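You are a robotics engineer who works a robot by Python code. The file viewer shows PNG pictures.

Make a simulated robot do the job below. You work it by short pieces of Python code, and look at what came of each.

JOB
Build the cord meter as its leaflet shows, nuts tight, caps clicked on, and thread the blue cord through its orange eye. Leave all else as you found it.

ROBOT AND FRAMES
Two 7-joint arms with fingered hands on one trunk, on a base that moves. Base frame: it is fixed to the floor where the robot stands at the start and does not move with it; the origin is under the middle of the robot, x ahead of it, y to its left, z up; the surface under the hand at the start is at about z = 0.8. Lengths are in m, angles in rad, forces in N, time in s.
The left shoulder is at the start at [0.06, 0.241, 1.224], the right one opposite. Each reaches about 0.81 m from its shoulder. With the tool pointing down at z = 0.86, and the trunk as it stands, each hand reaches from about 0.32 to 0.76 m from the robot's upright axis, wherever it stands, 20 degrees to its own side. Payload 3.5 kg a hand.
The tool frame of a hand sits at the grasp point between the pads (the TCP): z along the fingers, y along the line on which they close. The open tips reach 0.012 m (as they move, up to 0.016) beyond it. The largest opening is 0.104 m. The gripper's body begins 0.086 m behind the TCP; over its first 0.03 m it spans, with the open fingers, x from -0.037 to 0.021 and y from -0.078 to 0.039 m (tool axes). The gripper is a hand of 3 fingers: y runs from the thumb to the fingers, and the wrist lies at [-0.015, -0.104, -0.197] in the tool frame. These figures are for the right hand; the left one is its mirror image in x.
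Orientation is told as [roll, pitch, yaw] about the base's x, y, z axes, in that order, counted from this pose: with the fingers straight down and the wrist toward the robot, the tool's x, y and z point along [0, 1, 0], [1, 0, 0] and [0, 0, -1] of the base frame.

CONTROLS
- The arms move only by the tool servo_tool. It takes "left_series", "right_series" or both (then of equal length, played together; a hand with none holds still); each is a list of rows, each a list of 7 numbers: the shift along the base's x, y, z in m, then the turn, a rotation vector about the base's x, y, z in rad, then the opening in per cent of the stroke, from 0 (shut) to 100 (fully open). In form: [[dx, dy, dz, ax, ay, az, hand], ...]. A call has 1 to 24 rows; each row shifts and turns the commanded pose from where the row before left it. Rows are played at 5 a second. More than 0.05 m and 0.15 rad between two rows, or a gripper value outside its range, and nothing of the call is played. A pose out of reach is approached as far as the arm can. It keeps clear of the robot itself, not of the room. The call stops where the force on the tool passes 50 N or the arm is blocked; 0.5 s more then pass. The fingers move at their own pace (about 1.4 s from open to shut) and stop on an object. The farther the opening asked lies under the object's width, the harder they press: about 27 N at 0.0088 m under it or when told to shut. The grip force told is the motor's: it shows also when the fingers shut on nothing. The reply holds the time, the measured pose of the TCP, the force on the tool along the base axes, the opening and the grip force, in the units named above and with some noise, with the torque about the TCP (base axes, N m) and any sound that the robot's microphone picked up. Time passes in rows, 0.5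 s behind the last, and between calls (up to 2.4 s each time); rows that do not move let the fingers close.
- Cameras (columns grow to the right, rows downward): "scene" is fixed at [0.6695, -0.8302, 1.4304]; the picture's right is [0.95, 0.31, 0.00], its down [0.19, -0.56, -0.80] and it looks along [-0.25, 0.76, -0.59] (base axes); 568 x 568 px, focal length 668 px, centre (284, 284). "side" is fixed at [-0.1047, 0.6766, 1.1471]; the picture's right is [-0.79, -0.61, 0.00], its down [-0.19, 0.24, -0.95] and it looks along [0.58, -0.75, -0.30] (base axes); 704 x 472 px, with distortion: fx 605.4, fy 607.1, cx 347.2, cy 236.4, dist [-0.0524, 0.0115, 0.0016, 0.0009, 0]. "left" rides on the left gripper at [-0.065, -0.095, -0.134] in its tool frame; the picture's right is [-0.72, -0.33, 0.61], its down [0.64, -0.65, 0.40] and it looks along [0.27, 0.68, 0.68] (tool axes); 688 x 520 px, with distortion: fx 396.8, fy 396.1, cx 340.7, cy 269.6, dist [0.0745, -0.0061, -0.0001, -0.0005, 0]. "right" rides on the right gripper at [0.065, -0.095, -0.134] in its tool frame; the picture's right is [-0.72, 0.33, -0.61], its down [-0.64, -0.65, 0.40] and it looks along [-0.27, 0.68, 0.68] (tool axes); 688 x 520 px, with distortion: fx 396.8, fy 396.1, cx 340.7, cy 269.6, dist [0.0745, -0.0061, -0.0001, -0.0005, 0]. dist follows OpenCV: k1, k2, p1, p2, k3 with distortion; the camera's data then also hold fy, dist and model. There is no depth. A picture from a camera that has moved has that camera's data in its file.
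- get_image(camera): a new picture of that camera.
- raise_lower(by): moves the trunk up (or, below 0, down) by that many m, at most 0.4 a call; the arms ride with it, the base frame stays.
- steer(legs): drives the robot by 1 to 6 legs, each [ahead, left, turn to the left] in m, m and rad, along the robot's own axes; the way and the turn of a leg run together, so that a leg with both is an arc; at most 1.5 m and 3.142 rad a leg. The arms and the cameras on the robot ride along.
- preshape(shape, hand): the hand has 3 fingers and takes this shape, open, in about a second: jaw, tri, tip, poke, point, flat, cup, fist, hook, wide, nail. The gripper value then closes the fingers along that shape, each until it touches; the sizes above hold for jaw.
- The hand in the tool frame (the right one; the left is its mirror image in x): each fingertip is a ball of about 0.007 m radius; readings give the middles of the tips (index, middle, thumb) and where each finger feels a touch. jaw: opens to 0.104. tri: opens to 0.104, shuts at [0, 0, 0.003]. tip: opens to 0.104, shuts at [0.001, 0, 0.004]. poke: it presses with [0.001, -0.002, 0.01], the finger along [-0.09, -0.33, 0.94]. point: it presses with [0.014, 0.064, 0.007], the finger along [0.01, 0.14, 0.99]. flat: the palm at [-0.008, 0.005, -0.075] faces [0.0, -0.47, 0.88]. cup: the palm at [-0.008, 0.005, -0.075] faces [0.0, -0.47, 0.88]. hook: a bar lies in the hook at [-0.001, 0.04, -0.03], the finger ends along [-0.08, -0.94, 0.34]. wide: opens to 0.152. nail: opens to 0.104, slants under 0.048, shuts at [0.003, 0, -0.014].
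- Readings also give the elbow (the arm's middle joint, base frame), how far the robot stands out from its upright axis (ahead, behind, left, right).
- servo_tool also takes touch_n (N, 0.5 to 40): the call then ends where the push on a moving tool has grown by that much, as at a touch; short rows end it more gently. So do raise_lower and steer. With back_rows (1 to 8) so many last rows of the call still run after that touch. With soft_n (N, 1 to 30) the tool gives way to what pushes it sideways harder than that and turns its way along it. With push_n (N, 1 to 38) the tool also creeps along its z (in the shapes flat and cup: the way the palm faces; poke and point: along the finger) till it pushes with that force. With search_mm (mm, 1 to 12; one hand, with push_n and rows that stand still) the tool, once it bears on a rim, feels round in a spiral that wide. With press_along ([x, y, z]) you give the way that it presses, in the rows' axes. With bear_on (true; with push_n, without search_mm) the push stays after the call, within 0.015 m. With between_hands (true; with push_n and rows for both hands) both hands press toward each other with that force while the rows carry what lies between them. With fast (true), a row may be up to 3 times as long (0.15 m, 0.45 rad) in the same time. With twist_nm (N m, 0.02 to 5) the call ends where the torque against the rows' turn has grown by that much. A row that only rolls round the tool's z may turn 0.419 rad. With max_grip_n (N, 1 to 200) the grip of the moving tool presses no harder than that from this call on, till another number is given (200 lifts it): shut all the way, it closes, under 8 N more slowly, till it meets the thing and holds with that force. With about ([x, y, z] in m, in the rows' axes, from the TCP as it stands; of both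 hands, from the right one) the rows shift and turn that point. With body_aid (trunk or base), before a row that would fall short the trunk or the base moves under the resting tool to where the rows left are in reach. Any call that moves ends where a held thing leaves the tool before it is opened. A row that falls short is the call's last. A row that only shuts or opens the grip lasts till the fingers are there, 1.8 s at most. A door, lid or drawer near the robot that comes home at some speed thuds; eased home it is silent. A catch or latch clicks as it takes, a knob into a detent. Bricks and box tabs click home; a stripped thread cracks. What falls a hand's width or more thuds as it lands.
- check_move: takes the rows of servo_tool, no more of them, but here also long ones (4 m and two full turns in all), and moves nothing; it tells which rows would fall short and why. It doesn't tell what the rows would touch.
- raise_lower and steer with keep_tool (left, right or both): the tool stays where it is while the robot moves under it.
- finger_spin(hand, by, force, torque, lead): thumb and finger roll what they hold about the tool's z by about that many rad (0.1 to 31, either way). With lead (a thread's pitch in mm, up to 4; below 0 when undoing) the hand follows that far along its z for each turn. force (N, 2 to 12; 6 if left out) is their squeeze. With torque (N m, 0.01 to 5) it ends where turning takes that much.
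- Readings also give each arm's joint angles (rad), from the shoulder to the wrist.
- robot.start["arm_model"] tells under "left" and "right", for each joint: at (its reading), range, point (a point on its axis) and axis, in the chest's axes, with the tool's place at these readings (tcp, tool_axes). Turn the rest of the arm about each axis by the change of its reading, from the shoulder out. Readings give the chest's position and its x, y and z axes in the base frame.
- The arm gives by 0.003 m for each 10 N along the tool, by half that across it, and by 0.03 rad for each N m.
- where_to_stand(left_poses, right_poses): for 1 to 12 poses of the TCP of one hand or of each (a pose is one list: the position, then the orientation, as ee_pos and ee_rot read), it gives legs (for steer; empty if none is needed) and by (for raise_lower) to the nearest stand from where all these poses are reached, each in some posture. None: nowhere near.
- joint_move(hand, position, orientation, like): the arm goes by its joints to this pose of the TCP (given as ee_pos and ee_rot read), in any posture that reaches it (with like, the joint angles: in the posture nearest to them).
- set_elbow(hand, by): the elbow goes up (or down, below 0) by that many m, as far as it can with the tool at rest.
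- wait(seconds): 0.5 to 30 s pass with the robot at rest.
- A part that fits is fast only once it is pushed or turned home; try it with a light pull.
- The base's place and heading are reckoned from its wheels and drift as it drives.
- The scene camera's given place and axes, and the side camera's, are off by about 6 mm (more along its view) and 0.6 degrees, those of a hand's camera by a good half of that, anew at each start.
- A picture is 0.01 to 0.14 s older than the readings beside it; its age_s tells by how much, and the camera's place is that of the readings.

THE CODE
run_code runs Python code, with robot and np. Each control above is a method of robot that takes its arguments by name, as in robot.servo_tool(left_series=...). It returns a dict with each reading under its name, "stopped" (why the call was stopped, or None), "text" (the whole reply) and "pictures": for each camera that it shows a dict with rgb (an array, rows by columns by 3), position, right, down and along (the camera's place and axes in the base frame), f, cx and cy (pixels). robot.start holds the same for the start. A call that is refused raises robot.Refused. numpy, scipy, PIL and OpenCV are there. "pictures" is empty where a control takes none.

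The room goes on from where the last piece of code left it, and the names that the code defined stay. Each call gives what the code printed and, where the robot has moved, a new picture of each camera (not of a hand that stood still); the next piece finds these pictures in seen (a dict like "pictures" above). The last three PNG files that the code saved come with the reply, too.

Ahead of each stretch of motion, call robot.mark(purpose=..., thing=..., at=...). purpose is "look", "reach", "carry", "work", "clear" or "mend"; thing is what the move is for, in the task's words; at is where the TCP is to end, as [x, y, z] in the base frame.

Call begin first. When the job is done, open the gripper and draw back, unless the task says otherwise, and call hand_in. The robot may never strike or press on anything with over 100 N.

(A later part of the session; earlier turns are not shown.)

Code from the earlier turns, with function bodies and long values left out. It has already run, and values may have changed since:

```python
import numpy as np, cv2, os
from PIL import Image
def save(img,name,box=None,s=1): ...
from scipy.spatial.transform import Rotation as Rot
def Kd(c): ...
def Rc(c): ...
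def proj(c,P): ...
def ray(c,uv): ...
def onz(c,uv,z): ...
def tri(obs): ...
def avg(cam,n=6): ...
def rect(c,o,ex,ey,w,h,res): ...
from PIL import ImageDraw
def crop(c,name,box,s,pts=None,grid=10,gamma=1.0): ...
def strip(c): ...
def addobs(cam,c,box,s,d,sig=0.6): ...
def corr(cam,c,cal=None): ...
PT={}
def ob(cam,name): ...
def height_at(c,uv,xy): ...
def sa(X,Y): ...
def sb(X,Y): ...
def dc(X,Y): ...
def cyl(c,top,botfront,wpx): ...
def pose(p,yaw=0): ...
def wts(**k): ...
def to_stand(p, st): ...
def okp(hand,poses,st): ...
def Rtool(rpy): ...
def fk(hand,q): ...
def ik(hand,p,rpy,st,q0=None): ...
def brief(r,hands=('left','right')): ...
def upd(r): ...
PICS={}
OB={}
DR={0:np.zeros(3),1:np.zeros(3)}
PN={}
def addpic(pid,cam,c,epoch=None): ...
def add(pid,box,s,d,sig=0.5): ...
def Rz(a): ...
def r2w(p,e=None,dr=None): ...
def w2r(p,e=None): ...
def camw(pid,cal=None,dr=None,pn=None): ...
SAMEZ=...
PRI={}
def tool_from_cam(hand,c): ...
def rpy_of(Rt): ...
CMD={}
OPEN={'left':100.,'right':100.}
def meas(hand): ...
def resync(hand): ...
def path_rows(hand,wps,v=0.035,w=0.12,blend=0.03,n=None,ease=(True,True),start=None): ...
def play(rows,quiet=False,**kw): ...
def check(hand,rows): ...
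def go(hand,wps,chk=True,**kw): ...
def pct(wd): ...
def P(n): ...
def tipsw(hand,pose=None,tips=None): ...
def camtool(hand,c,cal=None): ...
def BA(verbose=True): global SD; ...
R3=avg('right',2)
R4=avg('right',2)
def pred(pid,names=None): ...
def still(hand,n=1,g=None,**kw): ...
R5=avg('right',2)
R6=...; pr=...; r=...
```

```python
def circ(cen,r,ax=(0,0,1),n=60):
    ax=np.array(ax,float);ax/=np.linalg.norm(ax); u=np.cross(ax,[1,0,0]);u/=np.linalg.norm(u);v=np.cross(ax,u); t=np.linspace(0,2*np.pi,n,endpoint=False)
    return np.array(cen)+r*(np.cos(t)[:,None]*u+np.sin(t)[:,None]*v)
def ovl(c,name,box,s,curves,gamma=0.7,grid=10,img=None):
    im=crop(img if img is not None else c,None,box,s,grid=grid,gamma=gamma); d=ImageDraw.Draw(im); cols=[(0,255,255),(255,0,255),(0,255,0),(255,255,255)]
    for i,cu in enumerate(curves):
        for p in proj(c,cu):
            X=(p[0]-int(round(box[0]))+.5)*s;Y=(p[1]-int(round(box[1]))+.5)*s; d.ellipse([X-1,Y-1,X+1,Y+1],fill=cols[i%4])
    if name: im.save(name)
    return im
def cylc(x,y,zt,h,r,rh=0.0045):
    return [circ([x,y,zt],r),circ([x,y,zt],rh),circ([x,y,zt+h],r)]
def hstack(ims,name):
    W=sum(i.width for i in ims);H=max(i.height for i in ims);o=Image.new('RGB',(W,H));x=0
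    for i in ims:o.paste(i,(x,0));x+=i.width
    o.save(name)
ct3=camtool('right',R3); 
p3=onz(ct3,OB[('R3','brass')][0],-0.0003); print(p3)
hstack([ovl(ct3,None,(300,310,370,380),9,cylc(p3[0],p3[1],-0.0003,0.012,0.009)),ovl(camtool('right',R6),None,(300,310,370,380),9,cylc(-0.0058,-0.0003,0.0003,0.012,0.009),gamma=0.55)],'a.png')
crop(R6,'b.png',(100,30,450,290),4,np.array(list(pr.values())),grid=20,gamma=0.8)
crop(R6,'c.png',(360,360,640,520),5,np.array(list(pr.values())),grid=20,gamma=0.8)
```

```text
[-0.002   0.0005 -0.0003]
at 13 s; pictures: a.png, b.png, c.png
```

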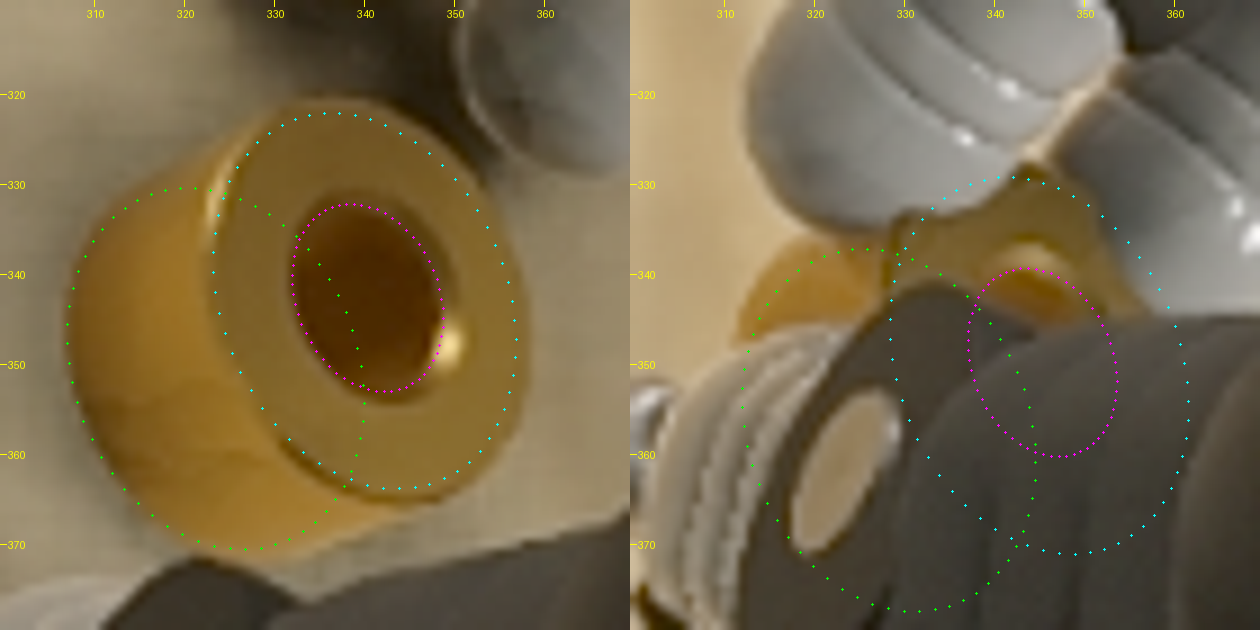

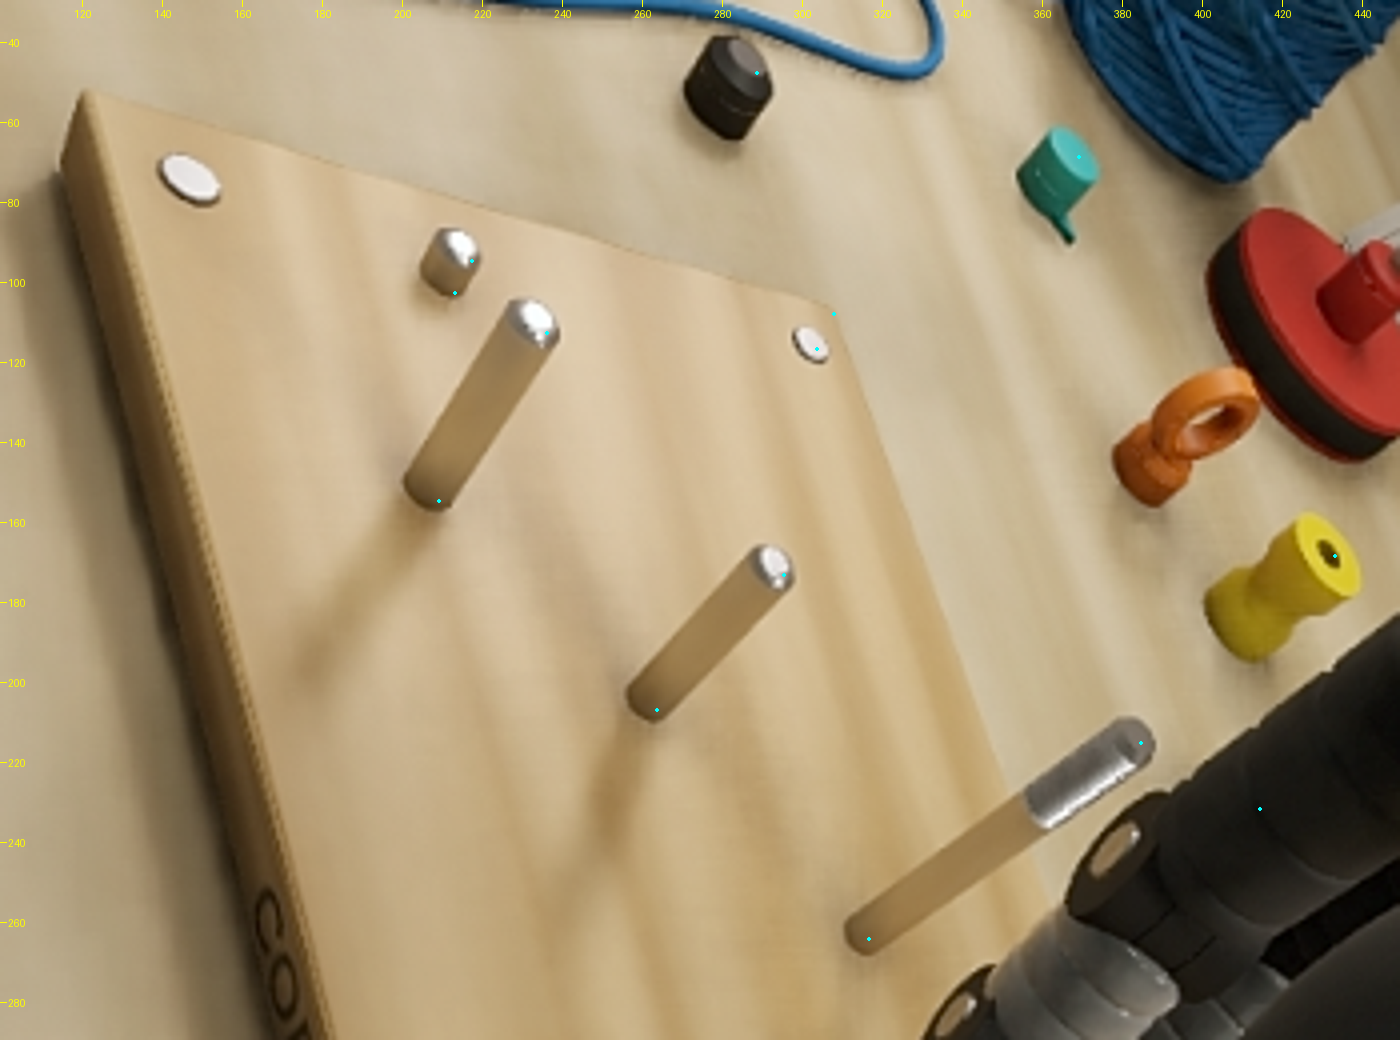

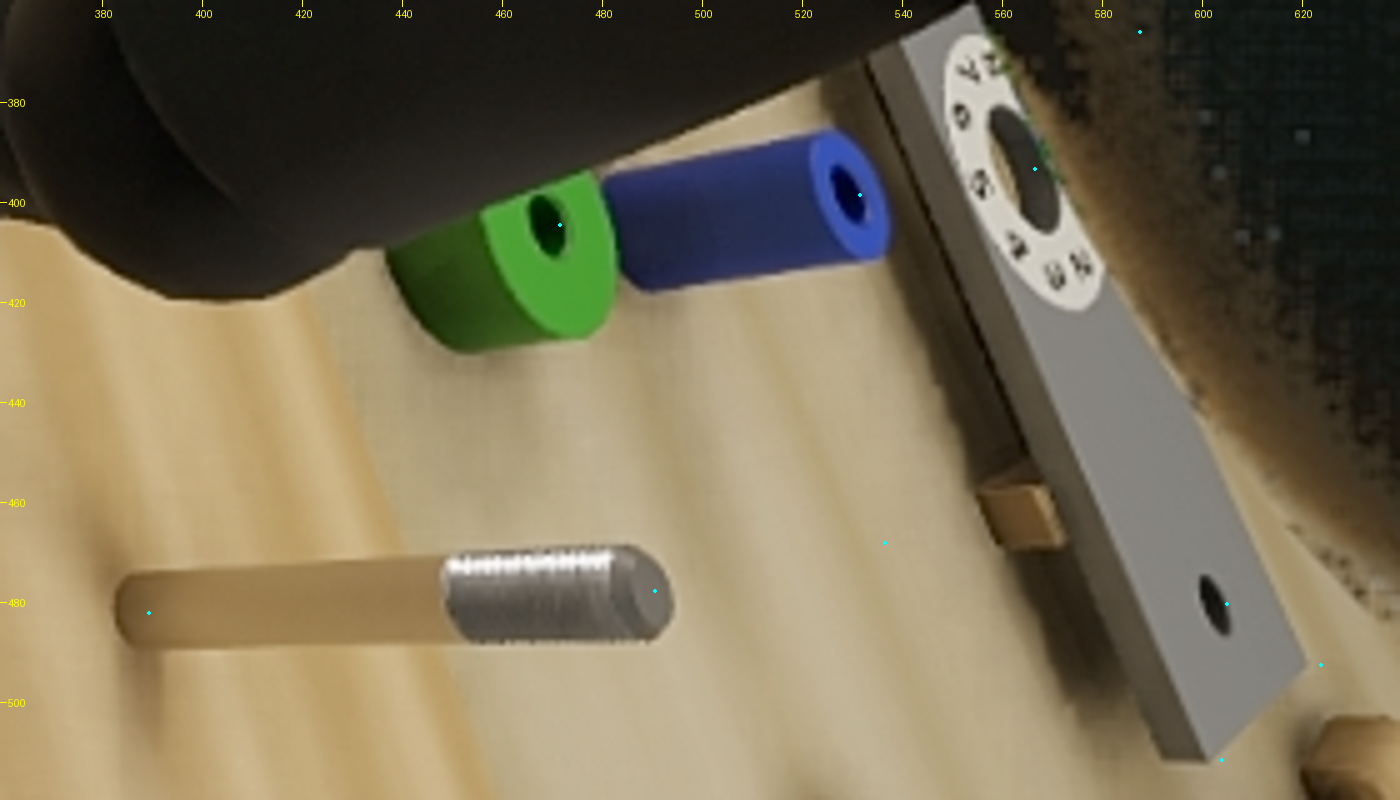

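```python
add('R6',(100,30),4,dict(SOt=(460,246),SOb=(443,274),Y1t=(536,321),Y1b=(428,486),Y2t=(773,566),Y2b=(650,699),scFL=(811,343),bFL=(829,305),scNL=(190,178),capL=(742,61),teal=(1074,154),yel1=(1329,553),PLt=(1134,742),PLb=(867,932),bNL=(85,91)))
add('R6',(360,360),5,dict(green=(548,225),blueR=(849,194),phC=(1025,169),phR=(1215,605),PRt=(652,592),PRb=(141,611),pFR=(1307,664),pNR=(1208,763)))
add('R6',(220,280),7,dict(Gb=(302,683)))
add('R6',(220,280),7,dict(Gt=(585,546)),sig=1.2)
BA(); print(PN['R6'])
for n in ('Gt','Gb','Wt','Wb','PLt','PRt','Y1t','Y2t','SOt','SPt','white','green'): print(n,P(n),SD[('p',n)])
def tool_w(pid):
    """true tool pose in the world frame for a fitted hand picture"""
    Pq=PICS[pid]; p,Rt=tool_from_cam(Pq['cam'],Pq['c']); n=PN[pid]; d=DR[Pq['epoch']]; cp=np.array(Pq['c']['position'])
    M=Rot.from_rotvec(n[3:]).as_matrix(); p=cp+n[:3]+M@(p-cp)
    return r2w(p,Pq['epoch']),Rz(d[2])@M@Rt
pw,Rw=tool_w('R6'); print(w2r(pw),rpy_of(Rw),CMD['right'][0])
print('pin in tool frame',Rw.T@(PT['Gt']-pw),Rw.T@(PT['Gb']-pw))
```

```text
left [-0.0017 -0.0004  0.0007 -0.0007 -0.0028 -0.001 ] +- [0.0013 0.0012 0.0014 0.0025 0.0027 0.0021]
right [-0.0027  0.0034  0.0048  0.0028  0.0003  0.0031] +- [0.0005 0.0005 0.0012 0.0018 0.0019 0.0016]
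drift [-0.0007 -0.0008 -0.0011] +- [0.0009 0.0011 0.0013] rms 0.53 []
[ 0.0006 -0.0001 -0.0001 -0.0003 -0.0007  0.    ]
Gt [ 0.2109 -0.0917  0.8572] [0.0013 0.0011 0.0011]
Gb [ 0.2109 -0.0917  0.8182] [0.0013 0.0011 0.001 ]
Wt [ 0.2717 -0.0872  0.8621] [0.0014 0.0013 0.0011]
Wb [ 0.2717 -0.0872  0.8184] [0.0014 0.0013 0.001 ]
PLt [ 0.2665 -0.0244  0.8857] [0.0013 0.0011 0.0009]
PRt [ 0.2779 -0.1637  0.8863] [0.0012 0.001  0.0009]
Y1t [0.2038 0.0508 0.8571] [0.0014 0.0012 0.0009]
Y2t [0.2345 0.0172 0.8572] [0.0013 0.0012 0.0009]
SOt [0.2142 0.0957 0.8255] [0.0014 0.0013 0.001 ]
SPt [ 0.2389 -0.2062  0.8254] [0.0015 0.0014 0.0011]
white [ 0.3496 -0.255   0.8143] [0.0013 0.0011 0.0011]
green [ 0.3767 -0.1412  0.8219] [0.0012 0.001  0.001 ]
[ 0.2109 -0.0905  0.8834] [0.0012 0.0058 0.8031] [ 0.2108 -0.0904  0.884 ]
pin in tool frame [-0.0009 -0.0007  0.0262] [-0.0009 -0.0005  0.0652]
at 13 s; pictures: none, as the robot has not moved
```

```python
def down_rows(hand,dxy,segs,g=None):
    """segs: list of (distance, step); the sideways shift is done in the first segment"""
    g=OPEN[hand] if g is None else g; rows=[]
    for i,(d,st) in enumerate(segs):
        n=max(1,int(np.ceil(abs(d)/st-1e-6)))
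        for k in range(n):
            s=np.array(dxy[:2])/n if i==0 else np.zeros(2)
            rows.append([float(s[0]),float(s[1]),float(-d/n),0,0,0,g])
    return rows
hb=np.array([-0.0057,0.0004,0.0123]); d=PT['Gt']-(pw+Rw@hb); print(d)
rows=down_rows('right',d,[(0.008,0.004),(0.012,0.0015),(0.028,0.0045),(0.007,0.001)]); print(len(rows))
r=play({'right':rows},touch_n=3); print(r['right_fingertips'],r.get('right_touch'))
S2=avg('scene',3); crop(S2,'a.png',(110,230,210,320),9,gamma=0.8)
```

```text
[-0.0043  0.0025 -0.0138]
24
right t=18.2 cmd [ 0.2065 -0.0879  0.829 ] cam [ 0.2073 -0.087   0.8289] ee [ 0.2058 -0.0871  0.8282] rpy [0.002 0.006 0.804] F [-0.5, -0.2, 2.1] T [0.02, -0.05, -0.04] w 0.0101 gf 12.2
  >> right joints allow a turn about the tool's z of: [1.222, -4.014]
[[0.0059, 0.0074, 0.0034], [-0.0118, 0.013, 0.003], [0.0019, -0.0126, 0.003]] [[0.0012, 0.0031, 0.0024], [-0.0098, 0.0085, 0.003], [-0.0012, -0.0075, 0.004]]
at 18 s; pictures: scene, right, side, a.png
```

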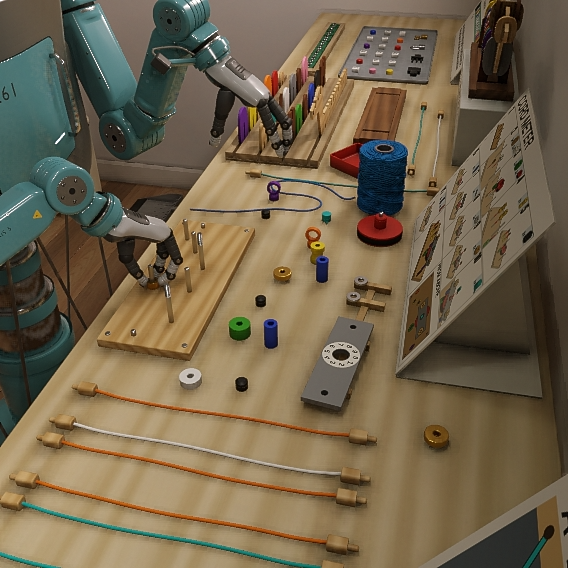

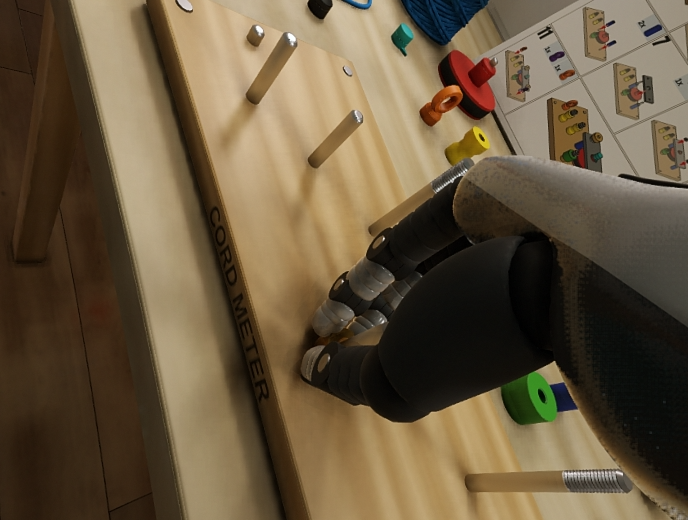

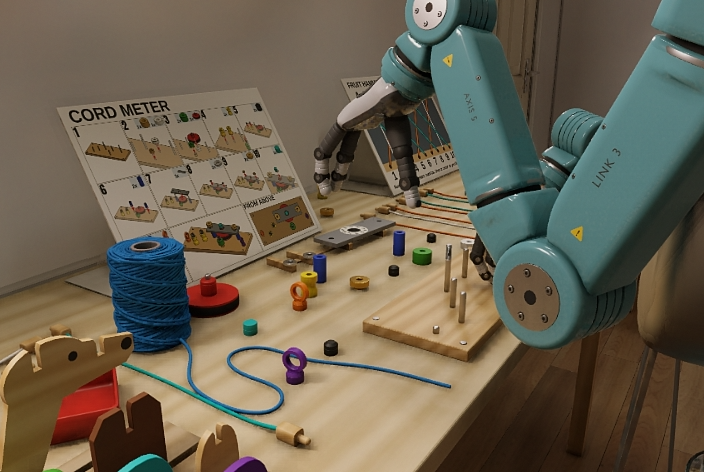

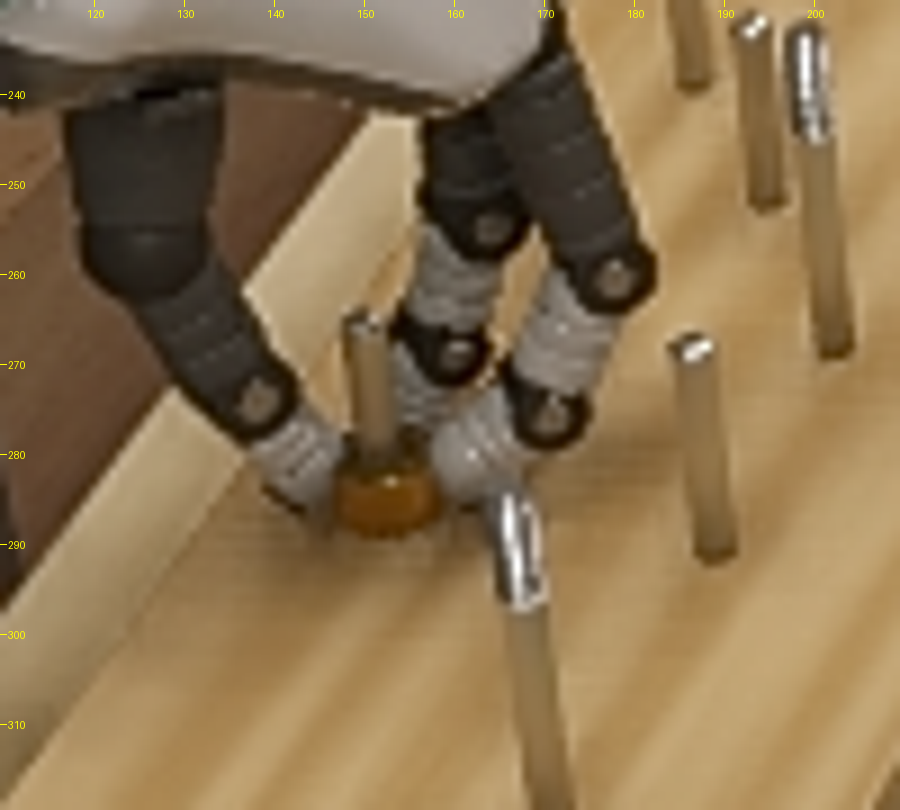

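```python
def retire(n):
    """a part has been moved: keep its old observations under another name"""
    m=n+'_0'
    for k in [k for k in OB if k[1]==n]: OB[(k[0],m)]=OB.pop(k)
    PT[m]=PT.pop(n); GONE.add(m)
    if n in PRI: PRI[m]=PRI.pop(n)
    for g in SAMEZ:
        if n in g: g[g.index(n)]=m
GONE=set(); retire('brass')
p0=CMD['right'][0]; w=P('white'); tw=w-Rtool([0,0,0.6])@[-0.003,0,0]
robot.mark(purpose='clear',thing='brass spacer',at=[p0[0],p0[1],0.88])
r=play({'right':[[0,0,0.0005,0,0,0,pct(0.02)],[0,0,0.0005,0,0,0,pct(0.03)],[0,0,0.001,0,0,0,pct(0.03)]]},quiet=True); print(r['right_width'],r.get('right_touch'))
robot.mark(purpose='reach',thing='white spacer',at=[tw[0],tw[1],0.815])
r=go('right',[([p0[0],p0[1],0.905],None,None),([0.31,-0.21,0.915],0.6,pct(0.046)),([tw[0],tw[1],0.885],0.6,None),([tw[0],tw[1],0.845],0.6,None)],v=0.03,blend=0.015)
R7=avg('right',2); addpic('R7','right',R7); pr=pred('R7'); pr={k:v for k,v in pr.items() if k not in GONE}; print(pr)
crop(R7,'a.png',(100,130,430,440),4,np.array(list(pr.values())),grid=20,gamma=0.9)
```

```text
>> right joints allow a turn about the tool's z of: [1.222, -4.014]
0.0296 None
right t=23.4 cmd [ 0.3479 -0.2525  0.845 ] cam [ 0.3483 -0.252   0.843 ] ee [ 0.3491 -0.2513  0.8421] rpy [0.005 0.005 0.608] F [-0.4, -0.5, -0.5] T [0.03, 0.03, 0.01] w 0.0433 gf 0.0
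  >> right joints allow a turn about the tool's z of: [2.269, -2.967]
{'blueR': array([358.482 , 146.2328]), 'capR': array([386.765 , 305.1242]), 'lBL': array([398.8002,  38.5129]), 'lBR': array([469.6669, 164.5427]), 'lTR': array([530.9534, 127.7683]), 'nutR': array([542.6371, 258.8239]), 'pFL': array([411.8617, 103.5202]), 'pFR': array([498.7766, 276.8514]), 'pNL': array([375.0457,  93.9719]), 'pNR': array([467.9439, 288.2299]), 'phC': array([433.7272, 178.8971]), 'phL': array([402.6164, 115.0917]), 'phR': array([474.8012, 262.581 ]), 'wash2': array([348.6474,  39.32  ]), 'yel2': array([640.3753, 322.7993]), 'PRb': array([ 66.2134, 194.75  ]), 'PRt': array([105.4687,  52.355 ]), 'bFR': array([245.476 , 298.9655]), 'capM': array([222.1455,  44.7808]), 'green': array([268.9031, 150.6269]), 'scFR': array([211.9583, 277.7365]), 'white': array([304.3223, 362.4696])}
at 23 s; pictures: scene, right, side, a.png
```

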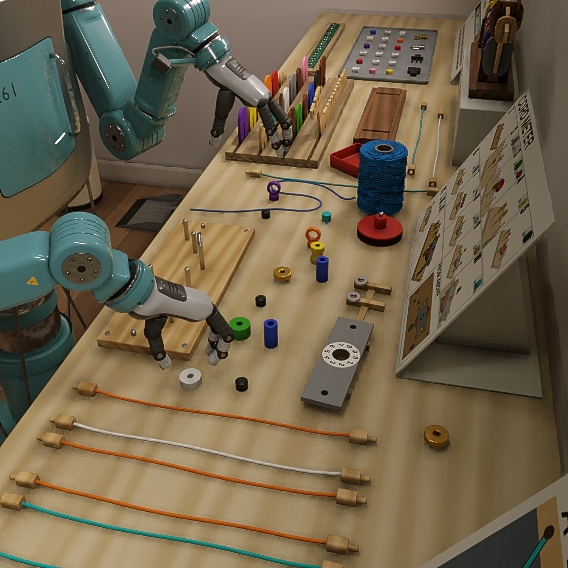

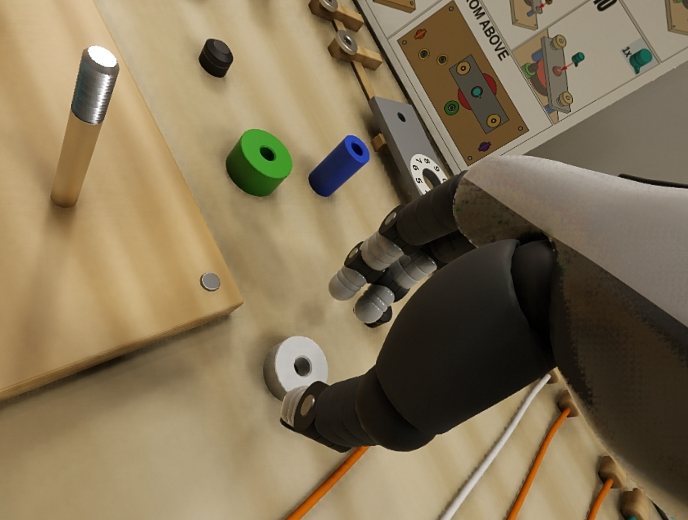

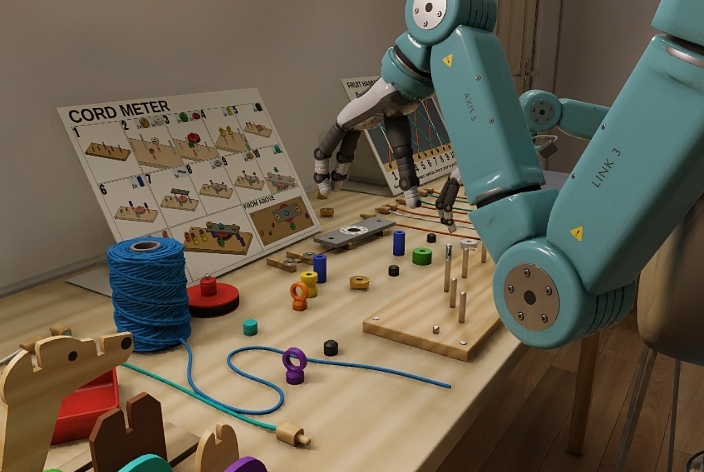

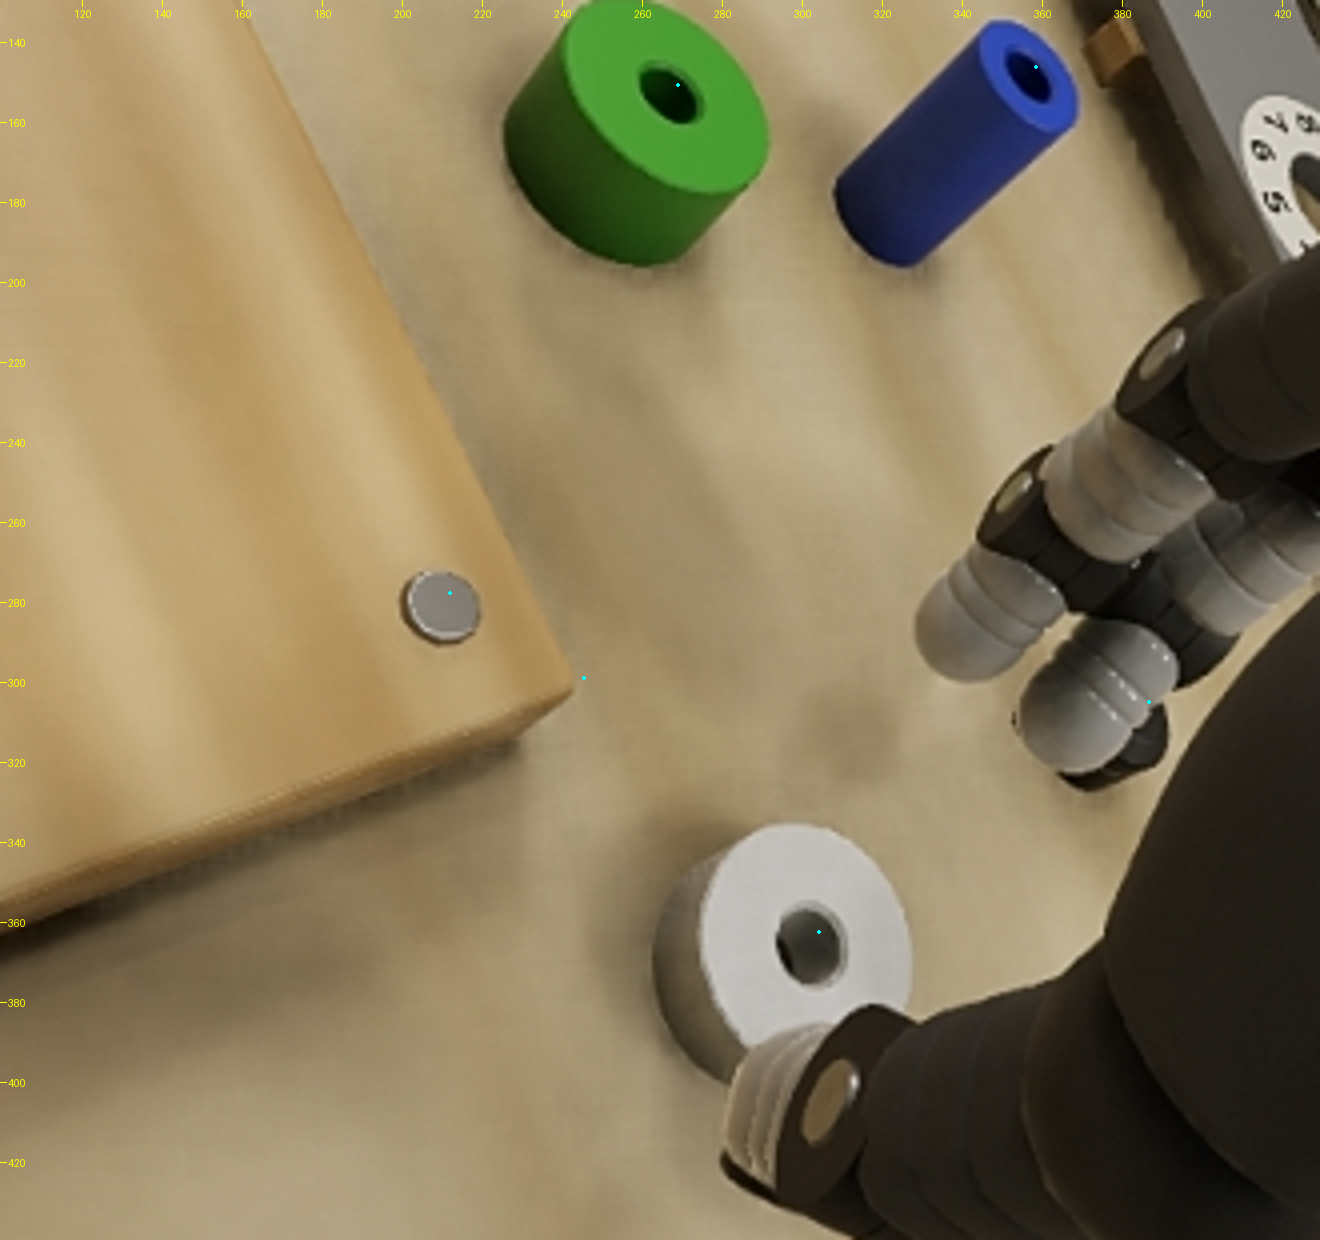

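```python
add('R7',(100,130),4,dict(green=(671,92),blueR=(1029,76),scFR=(442,606),bFR=(575,688),white=(810,942)))
BA(False); pw,Rw=tool_w('R7'); print(PN['R7'],pw,tool_w('R3')[0],PT['white'])
ZTOUCH=tool_w('R3')[0][2]
tgt=PT['white']-Rw@[-0.003,0,0]; tgt[2]=ZTOUCH+0.0012; d=tgt-pw; print(d)
p0=CMD['right'][0]
r=go('right',[(p0+[d[0],d[1],-0.008],None,None),(p0+d,None,None)],v=0.008,blend=0.004)
def grip(hand,N,n=3,**kw):
    r=play({hand:[[0,0,0,0,0,0,0]]*n},max_grip_n=N,**kw); print(r[hand+'_fingertips'],r.get(hand+'_touch')); return r
r=grip('right',10,5)
R8=avg('right',2); addpic('R8','right',R8); crop(R8,'a.png',(280,280,400,400),8,gamma=0.9)
```

```text
[ 0.0006  0.0005  0.0009  0.0001 -0.0002  0.    ] [ 0.348  -0.2528  0.8439] [ 0.4412 -0.2031  0.8139] [ 0.3485 -0.2564  0.814 ]
[-0.0012 -0.0012 -0.0288]
right t=24.8 cmd [ 0.3468 -0.2537  0.8162] cam [ 0.3465 -0.2538  0.8159] ee [ 0.3462 -0.2536  0.8132] rpy [0.004 0.007 0.607] F [0.8, -0.6, 0.1] T [-0.04, 0.03, 0.02] w 0.0433 gf 0.0
  >> right joints allow a turn about the tool's z of: [2.443, -2.967]
right t=26.6 cmd [ 0.3468 -0.2537  0.8162] cam [ 0.3465 -0.2539  0.816 ] ee [ 0.3463 -0.2537  0.8133] rpy [0.004 0.007 0.606] F [-0.1, -0.6, 0.4] T [-0.01, 0.0, -0.01] w 0.0206 gf 6.4
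  >> right joints allow a turn about the tool's z of: [2.443, -2.967]
[[0.0058, 0.0163, 0.0034], [-0.0113, 0.0183, 0.0041], [0.0002, -0.0188, 0.0026]] [[0.0034, 0.0111, 0.0045], [-0.0086, 0.0125, 0.0039], [-0.0014, -0.0142, 0.0036]]
at 27 s; pictures: scene, right, side, a.png
```

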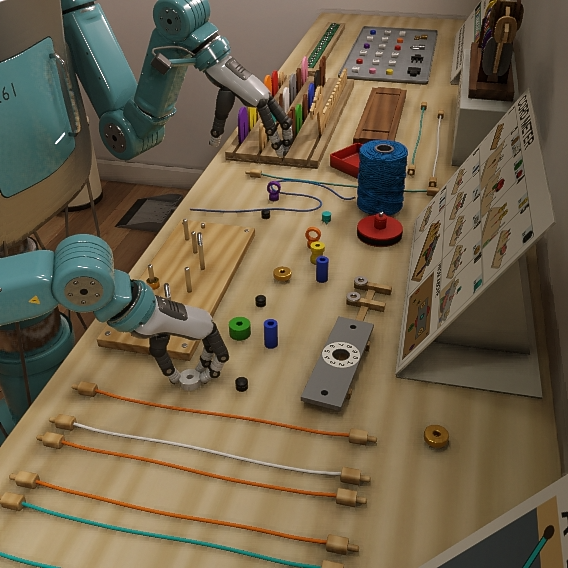

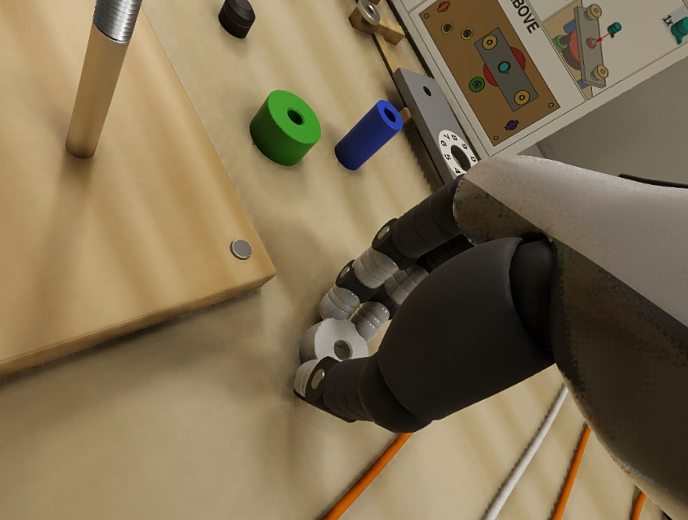

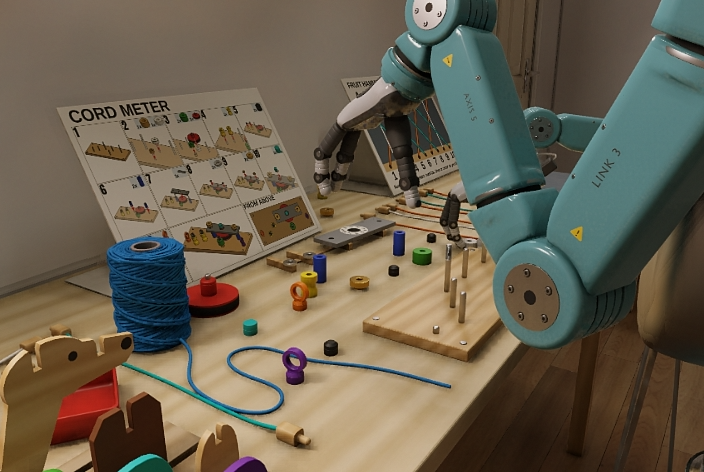

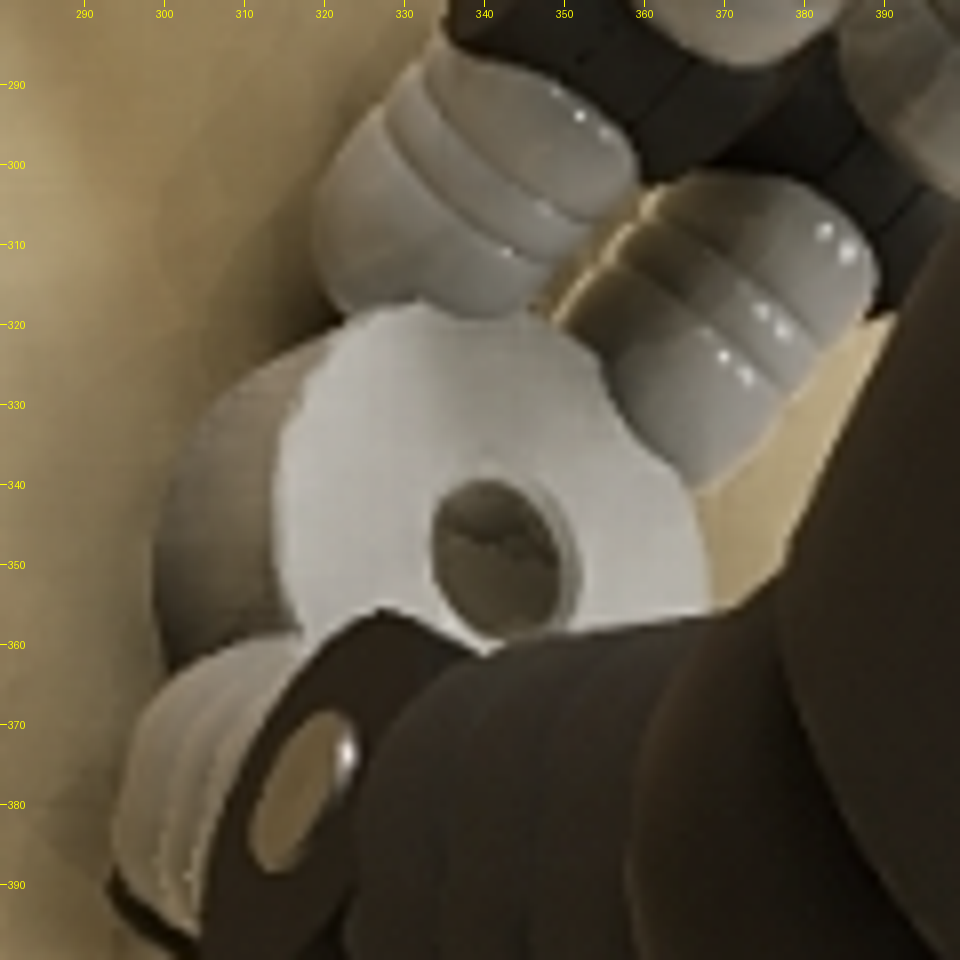

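```python
retire('white')
p0=CMD['right'][0]; tg=P('Wt')-Rtool([0,0,0.6])@[-0.004,0,0]
robot.mark(purpose='carry',thing='white spacer to the middle pin',at=[tg[0],tg[1],0.831])
r=go('right',[([p0[0],p0[1],0.885],None,None),([0.32,-0.18,0.918],None,None),([tg[0],tg[1],0.912],None,None),([tg[0],tg[1],0.895],None,None)],v=0.03,blend=0.015)
print(r['right_fingertips'],r.get('right_touch'))
def look(pid,hand,box=(100,30,450,460),s=3,name='b.png',gamma=0.8):
    c=avg(hand,3); addpic(pid,hand,c); pr={k:v for k,v in pred(pid).items() if k not in GONE}
    print({k:((v-np.array(box[:2])+.5)*s).round().astype(int).tolist() for k,v in pr.items() if box[0]<v[0]<box[2] and box[1]<v[1]<box[3]})
    crop(c,name,box,s,np.array(list(pr.values())) if pr else None,grid=20,gamma=gamma); return c
R9=look('R9','right')
crop(R9,'a.png',(240,290,400,410),8,gamma=0.8)
```

```text
right t=29.4 cmd [ 0.2693 -0.0839  0.895 ] cam [ 0.2693 -0.0833  0.8942] ee [ 0.2687 -0.0824  0.8919] rpy [0.002 0.008 0.603] F [0.1, 0.6, 0.0] T [0.0, -0.02, 0.0] w 0.0190 gf 7.3
  >> right joints allow a turn about the tool's z of: [1.047, -3.84]
[[0.0058, 0.0163, 0.0034], [-0.0105, 0.0178, 0.005], [0.0002, -0.0188, 0.0026]] [[0.0045, 0.0116, 0.0041], [-0.0094, 0.0141, 0.0043], [-0.0029, -0.0146, 0.0037]]
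{'Y2b': [78, 582], 'bFL': [244, 149], 'blueL': [886, 448], 'scFL': [227, 190], 'wash1': [953, 493], 'wash2': [1007, 608], 'wheel': [809, 23], 'yel1': [753, 316], 'Gb': [137, 1259], 'Gt': [230, 1226], 'PLb': [335, 760], 'PLt': [507, 596], 'Wb': [478, 1063], 'Wt': [608, 1007], 'Y2t': [142, 462], 'capM': [801, 817], 'green': [936, 1109], 'nutL': [709, 553]}
at 29 s; pictures: scene, right, side, b.png, a.png
```

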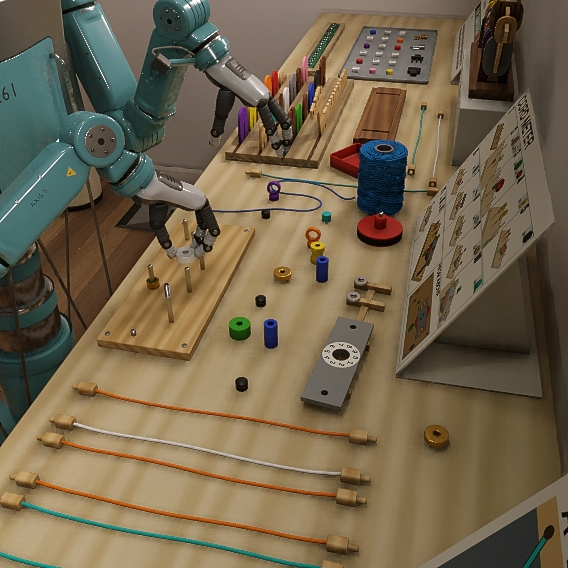

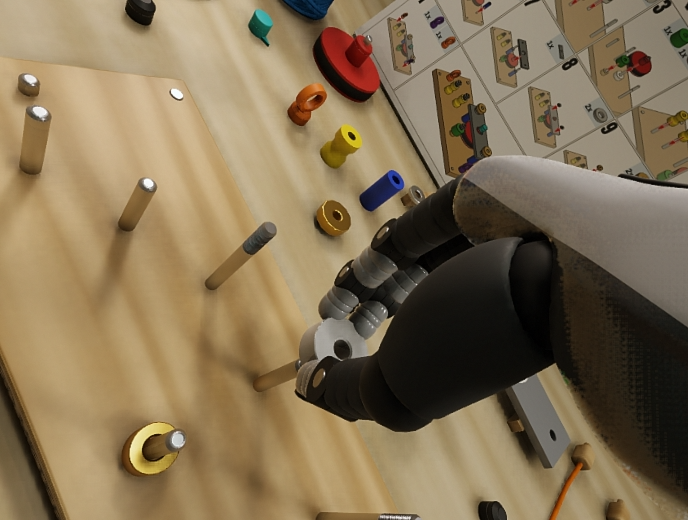

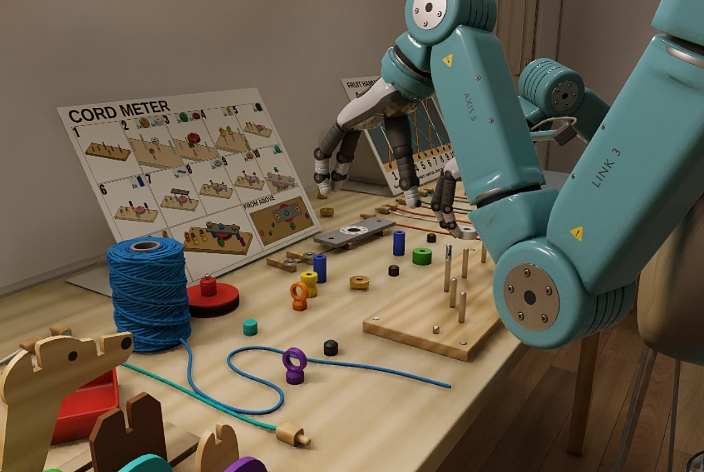

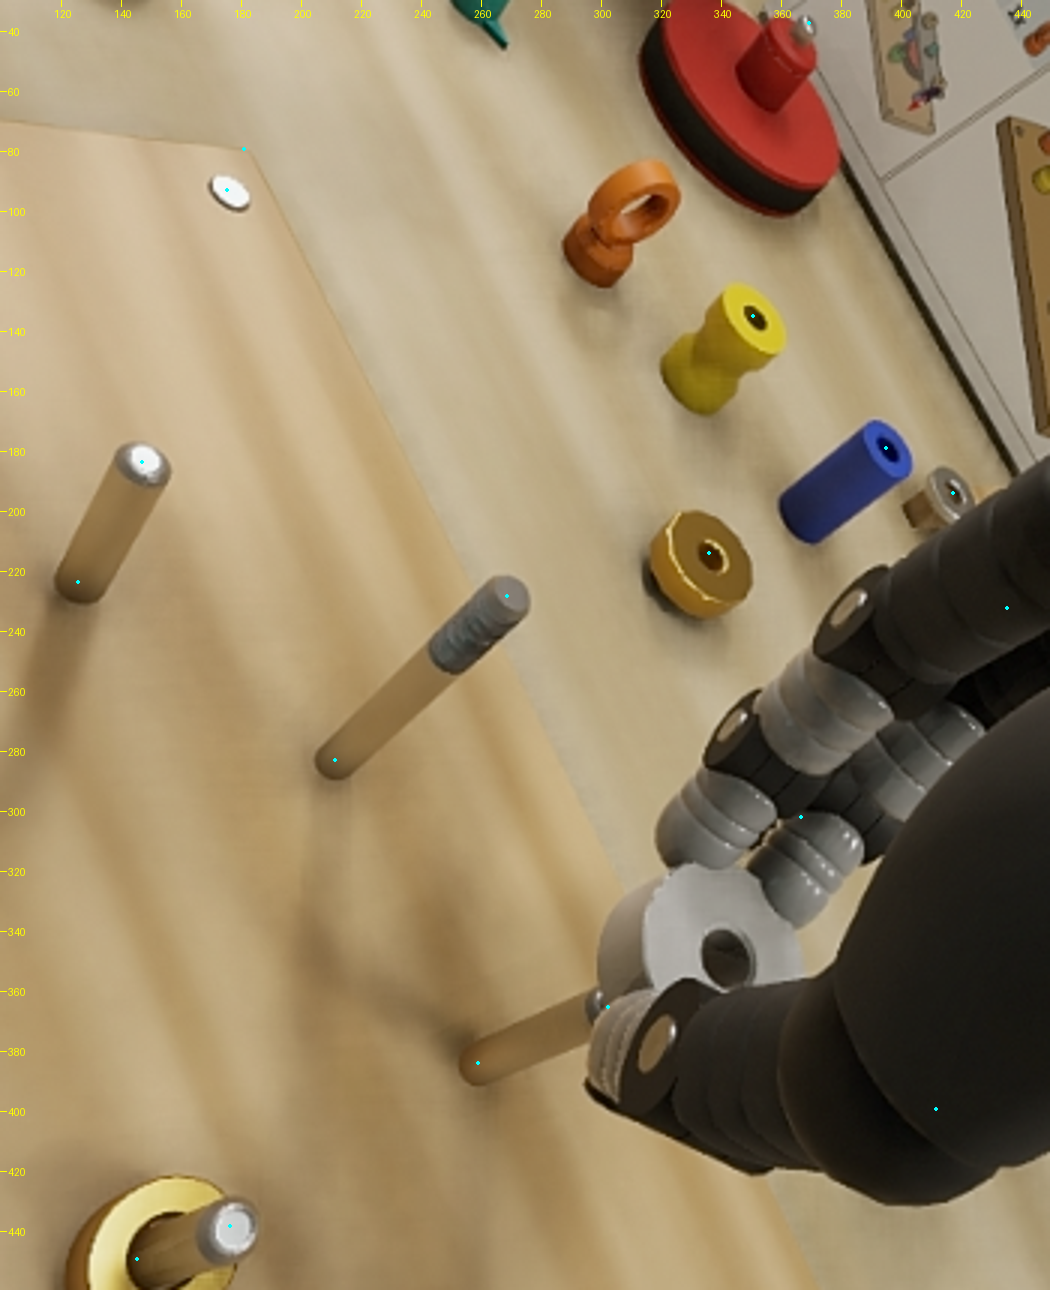

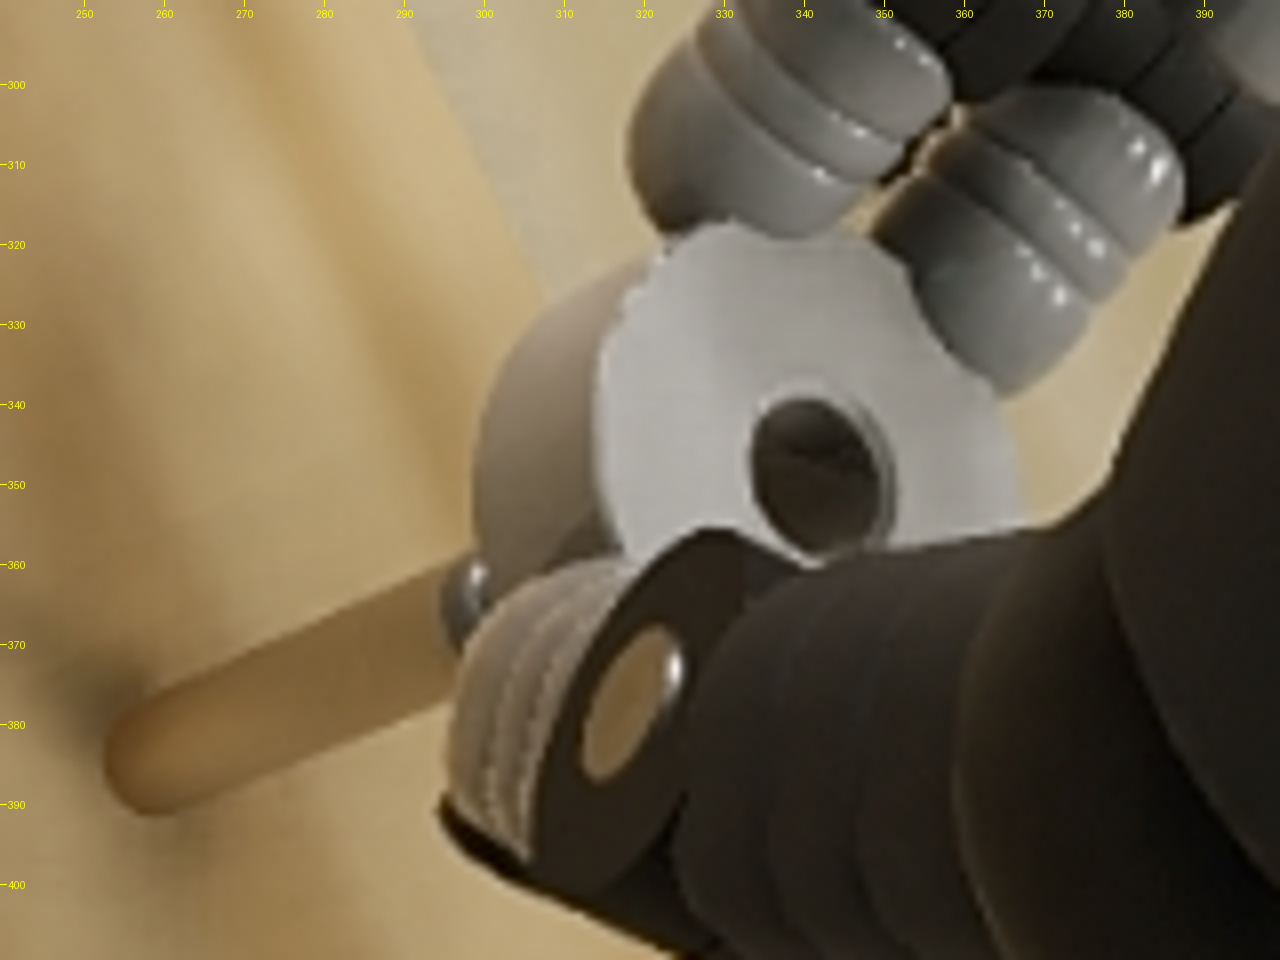

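```python
add('R9',(100,30),3,dict(Y2t=(144,461),Y2b=(79,581),scFL=(230,192),bFL=(246,150),PLt=(510,596),PLb=(335,761),Gt=(231,1228),yel1=(755,318),blueL=(888,449),nutL=(713,555),wheel=(808,25)))
add('R9',(240,290),8,dict(Wb=(152,764)))
BA(False); pw,Rw=tool_w('R9'); print(PN['R9'])
def inhand(hand,c,uv,z): return onz(camtool(hand,c),uv,z)
ht=inhand('right',R9,(342.0,348.6),0.0011); print(ht); hb=ht+[0,0,0.012]
d=PT['Wt']-(pw+Rw@hb); seat=(pw+Rw@hb)[2]-PT['Wb'][2]; print(d,seat)
gap=-d[2]
rows=down_rows('right',d,[(gap-0.005,0.006),(0.011,0.0016),(seat-gap-0.006-0.003,0.005),(0.006,0.0012)]); print(len(rows))
r=play({'right':rows},touch_n=3); print(r['right_fingertips'],r.get('right_touch'))
S2=avg('scene',3); crop(S2,'a.png',(140,230,240,320),9,gamma=0.8)
```

```text
[-0.      0.0002 -0.0004  0.0002 -0.0003  0.0006]
[-0.0046 -0.0005  0.0011]
[-0.     -0.0001 -0.019 ] 0.0628794183039062
22
right t=34.5 cmd [ 0.2693 -0.0841  0.8291] cam [ 0.2692 -0.0839  0.8308] ee [ 0.2682 -0.082   0.8293] rpy [0.005 0.004 0.604] F [-0.5, -0.5, 1.0] T [0.03, -0.01, 0.04] w 0.0195 gf 9.9
STOPPED: stopped in row 22 (right hand): the force on the tool changed by as much as was asked; the commanded pose now lies on the row's line, as far along as the tool got
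  >> right joints allow a turn about the tool's z of: [1.222, -3.665] | stopped in row 22 (right hand): the force on the tool changed by as much as was asked; the commanded pose now lies on the row's line, as far along as the tool got
[[0.006, 0.0153, 0.0032], [-0.0105, 0.0178, 0.005], [0.0002, -0.0188, 0.0026]] [[0.005, 0.0108, 0.0042], [-0.0093, 0.0129, 0.0034], [-0.0021, -0.0136, 0.0033]]
at 34 s; pictures: scene, right, side, a.png
```

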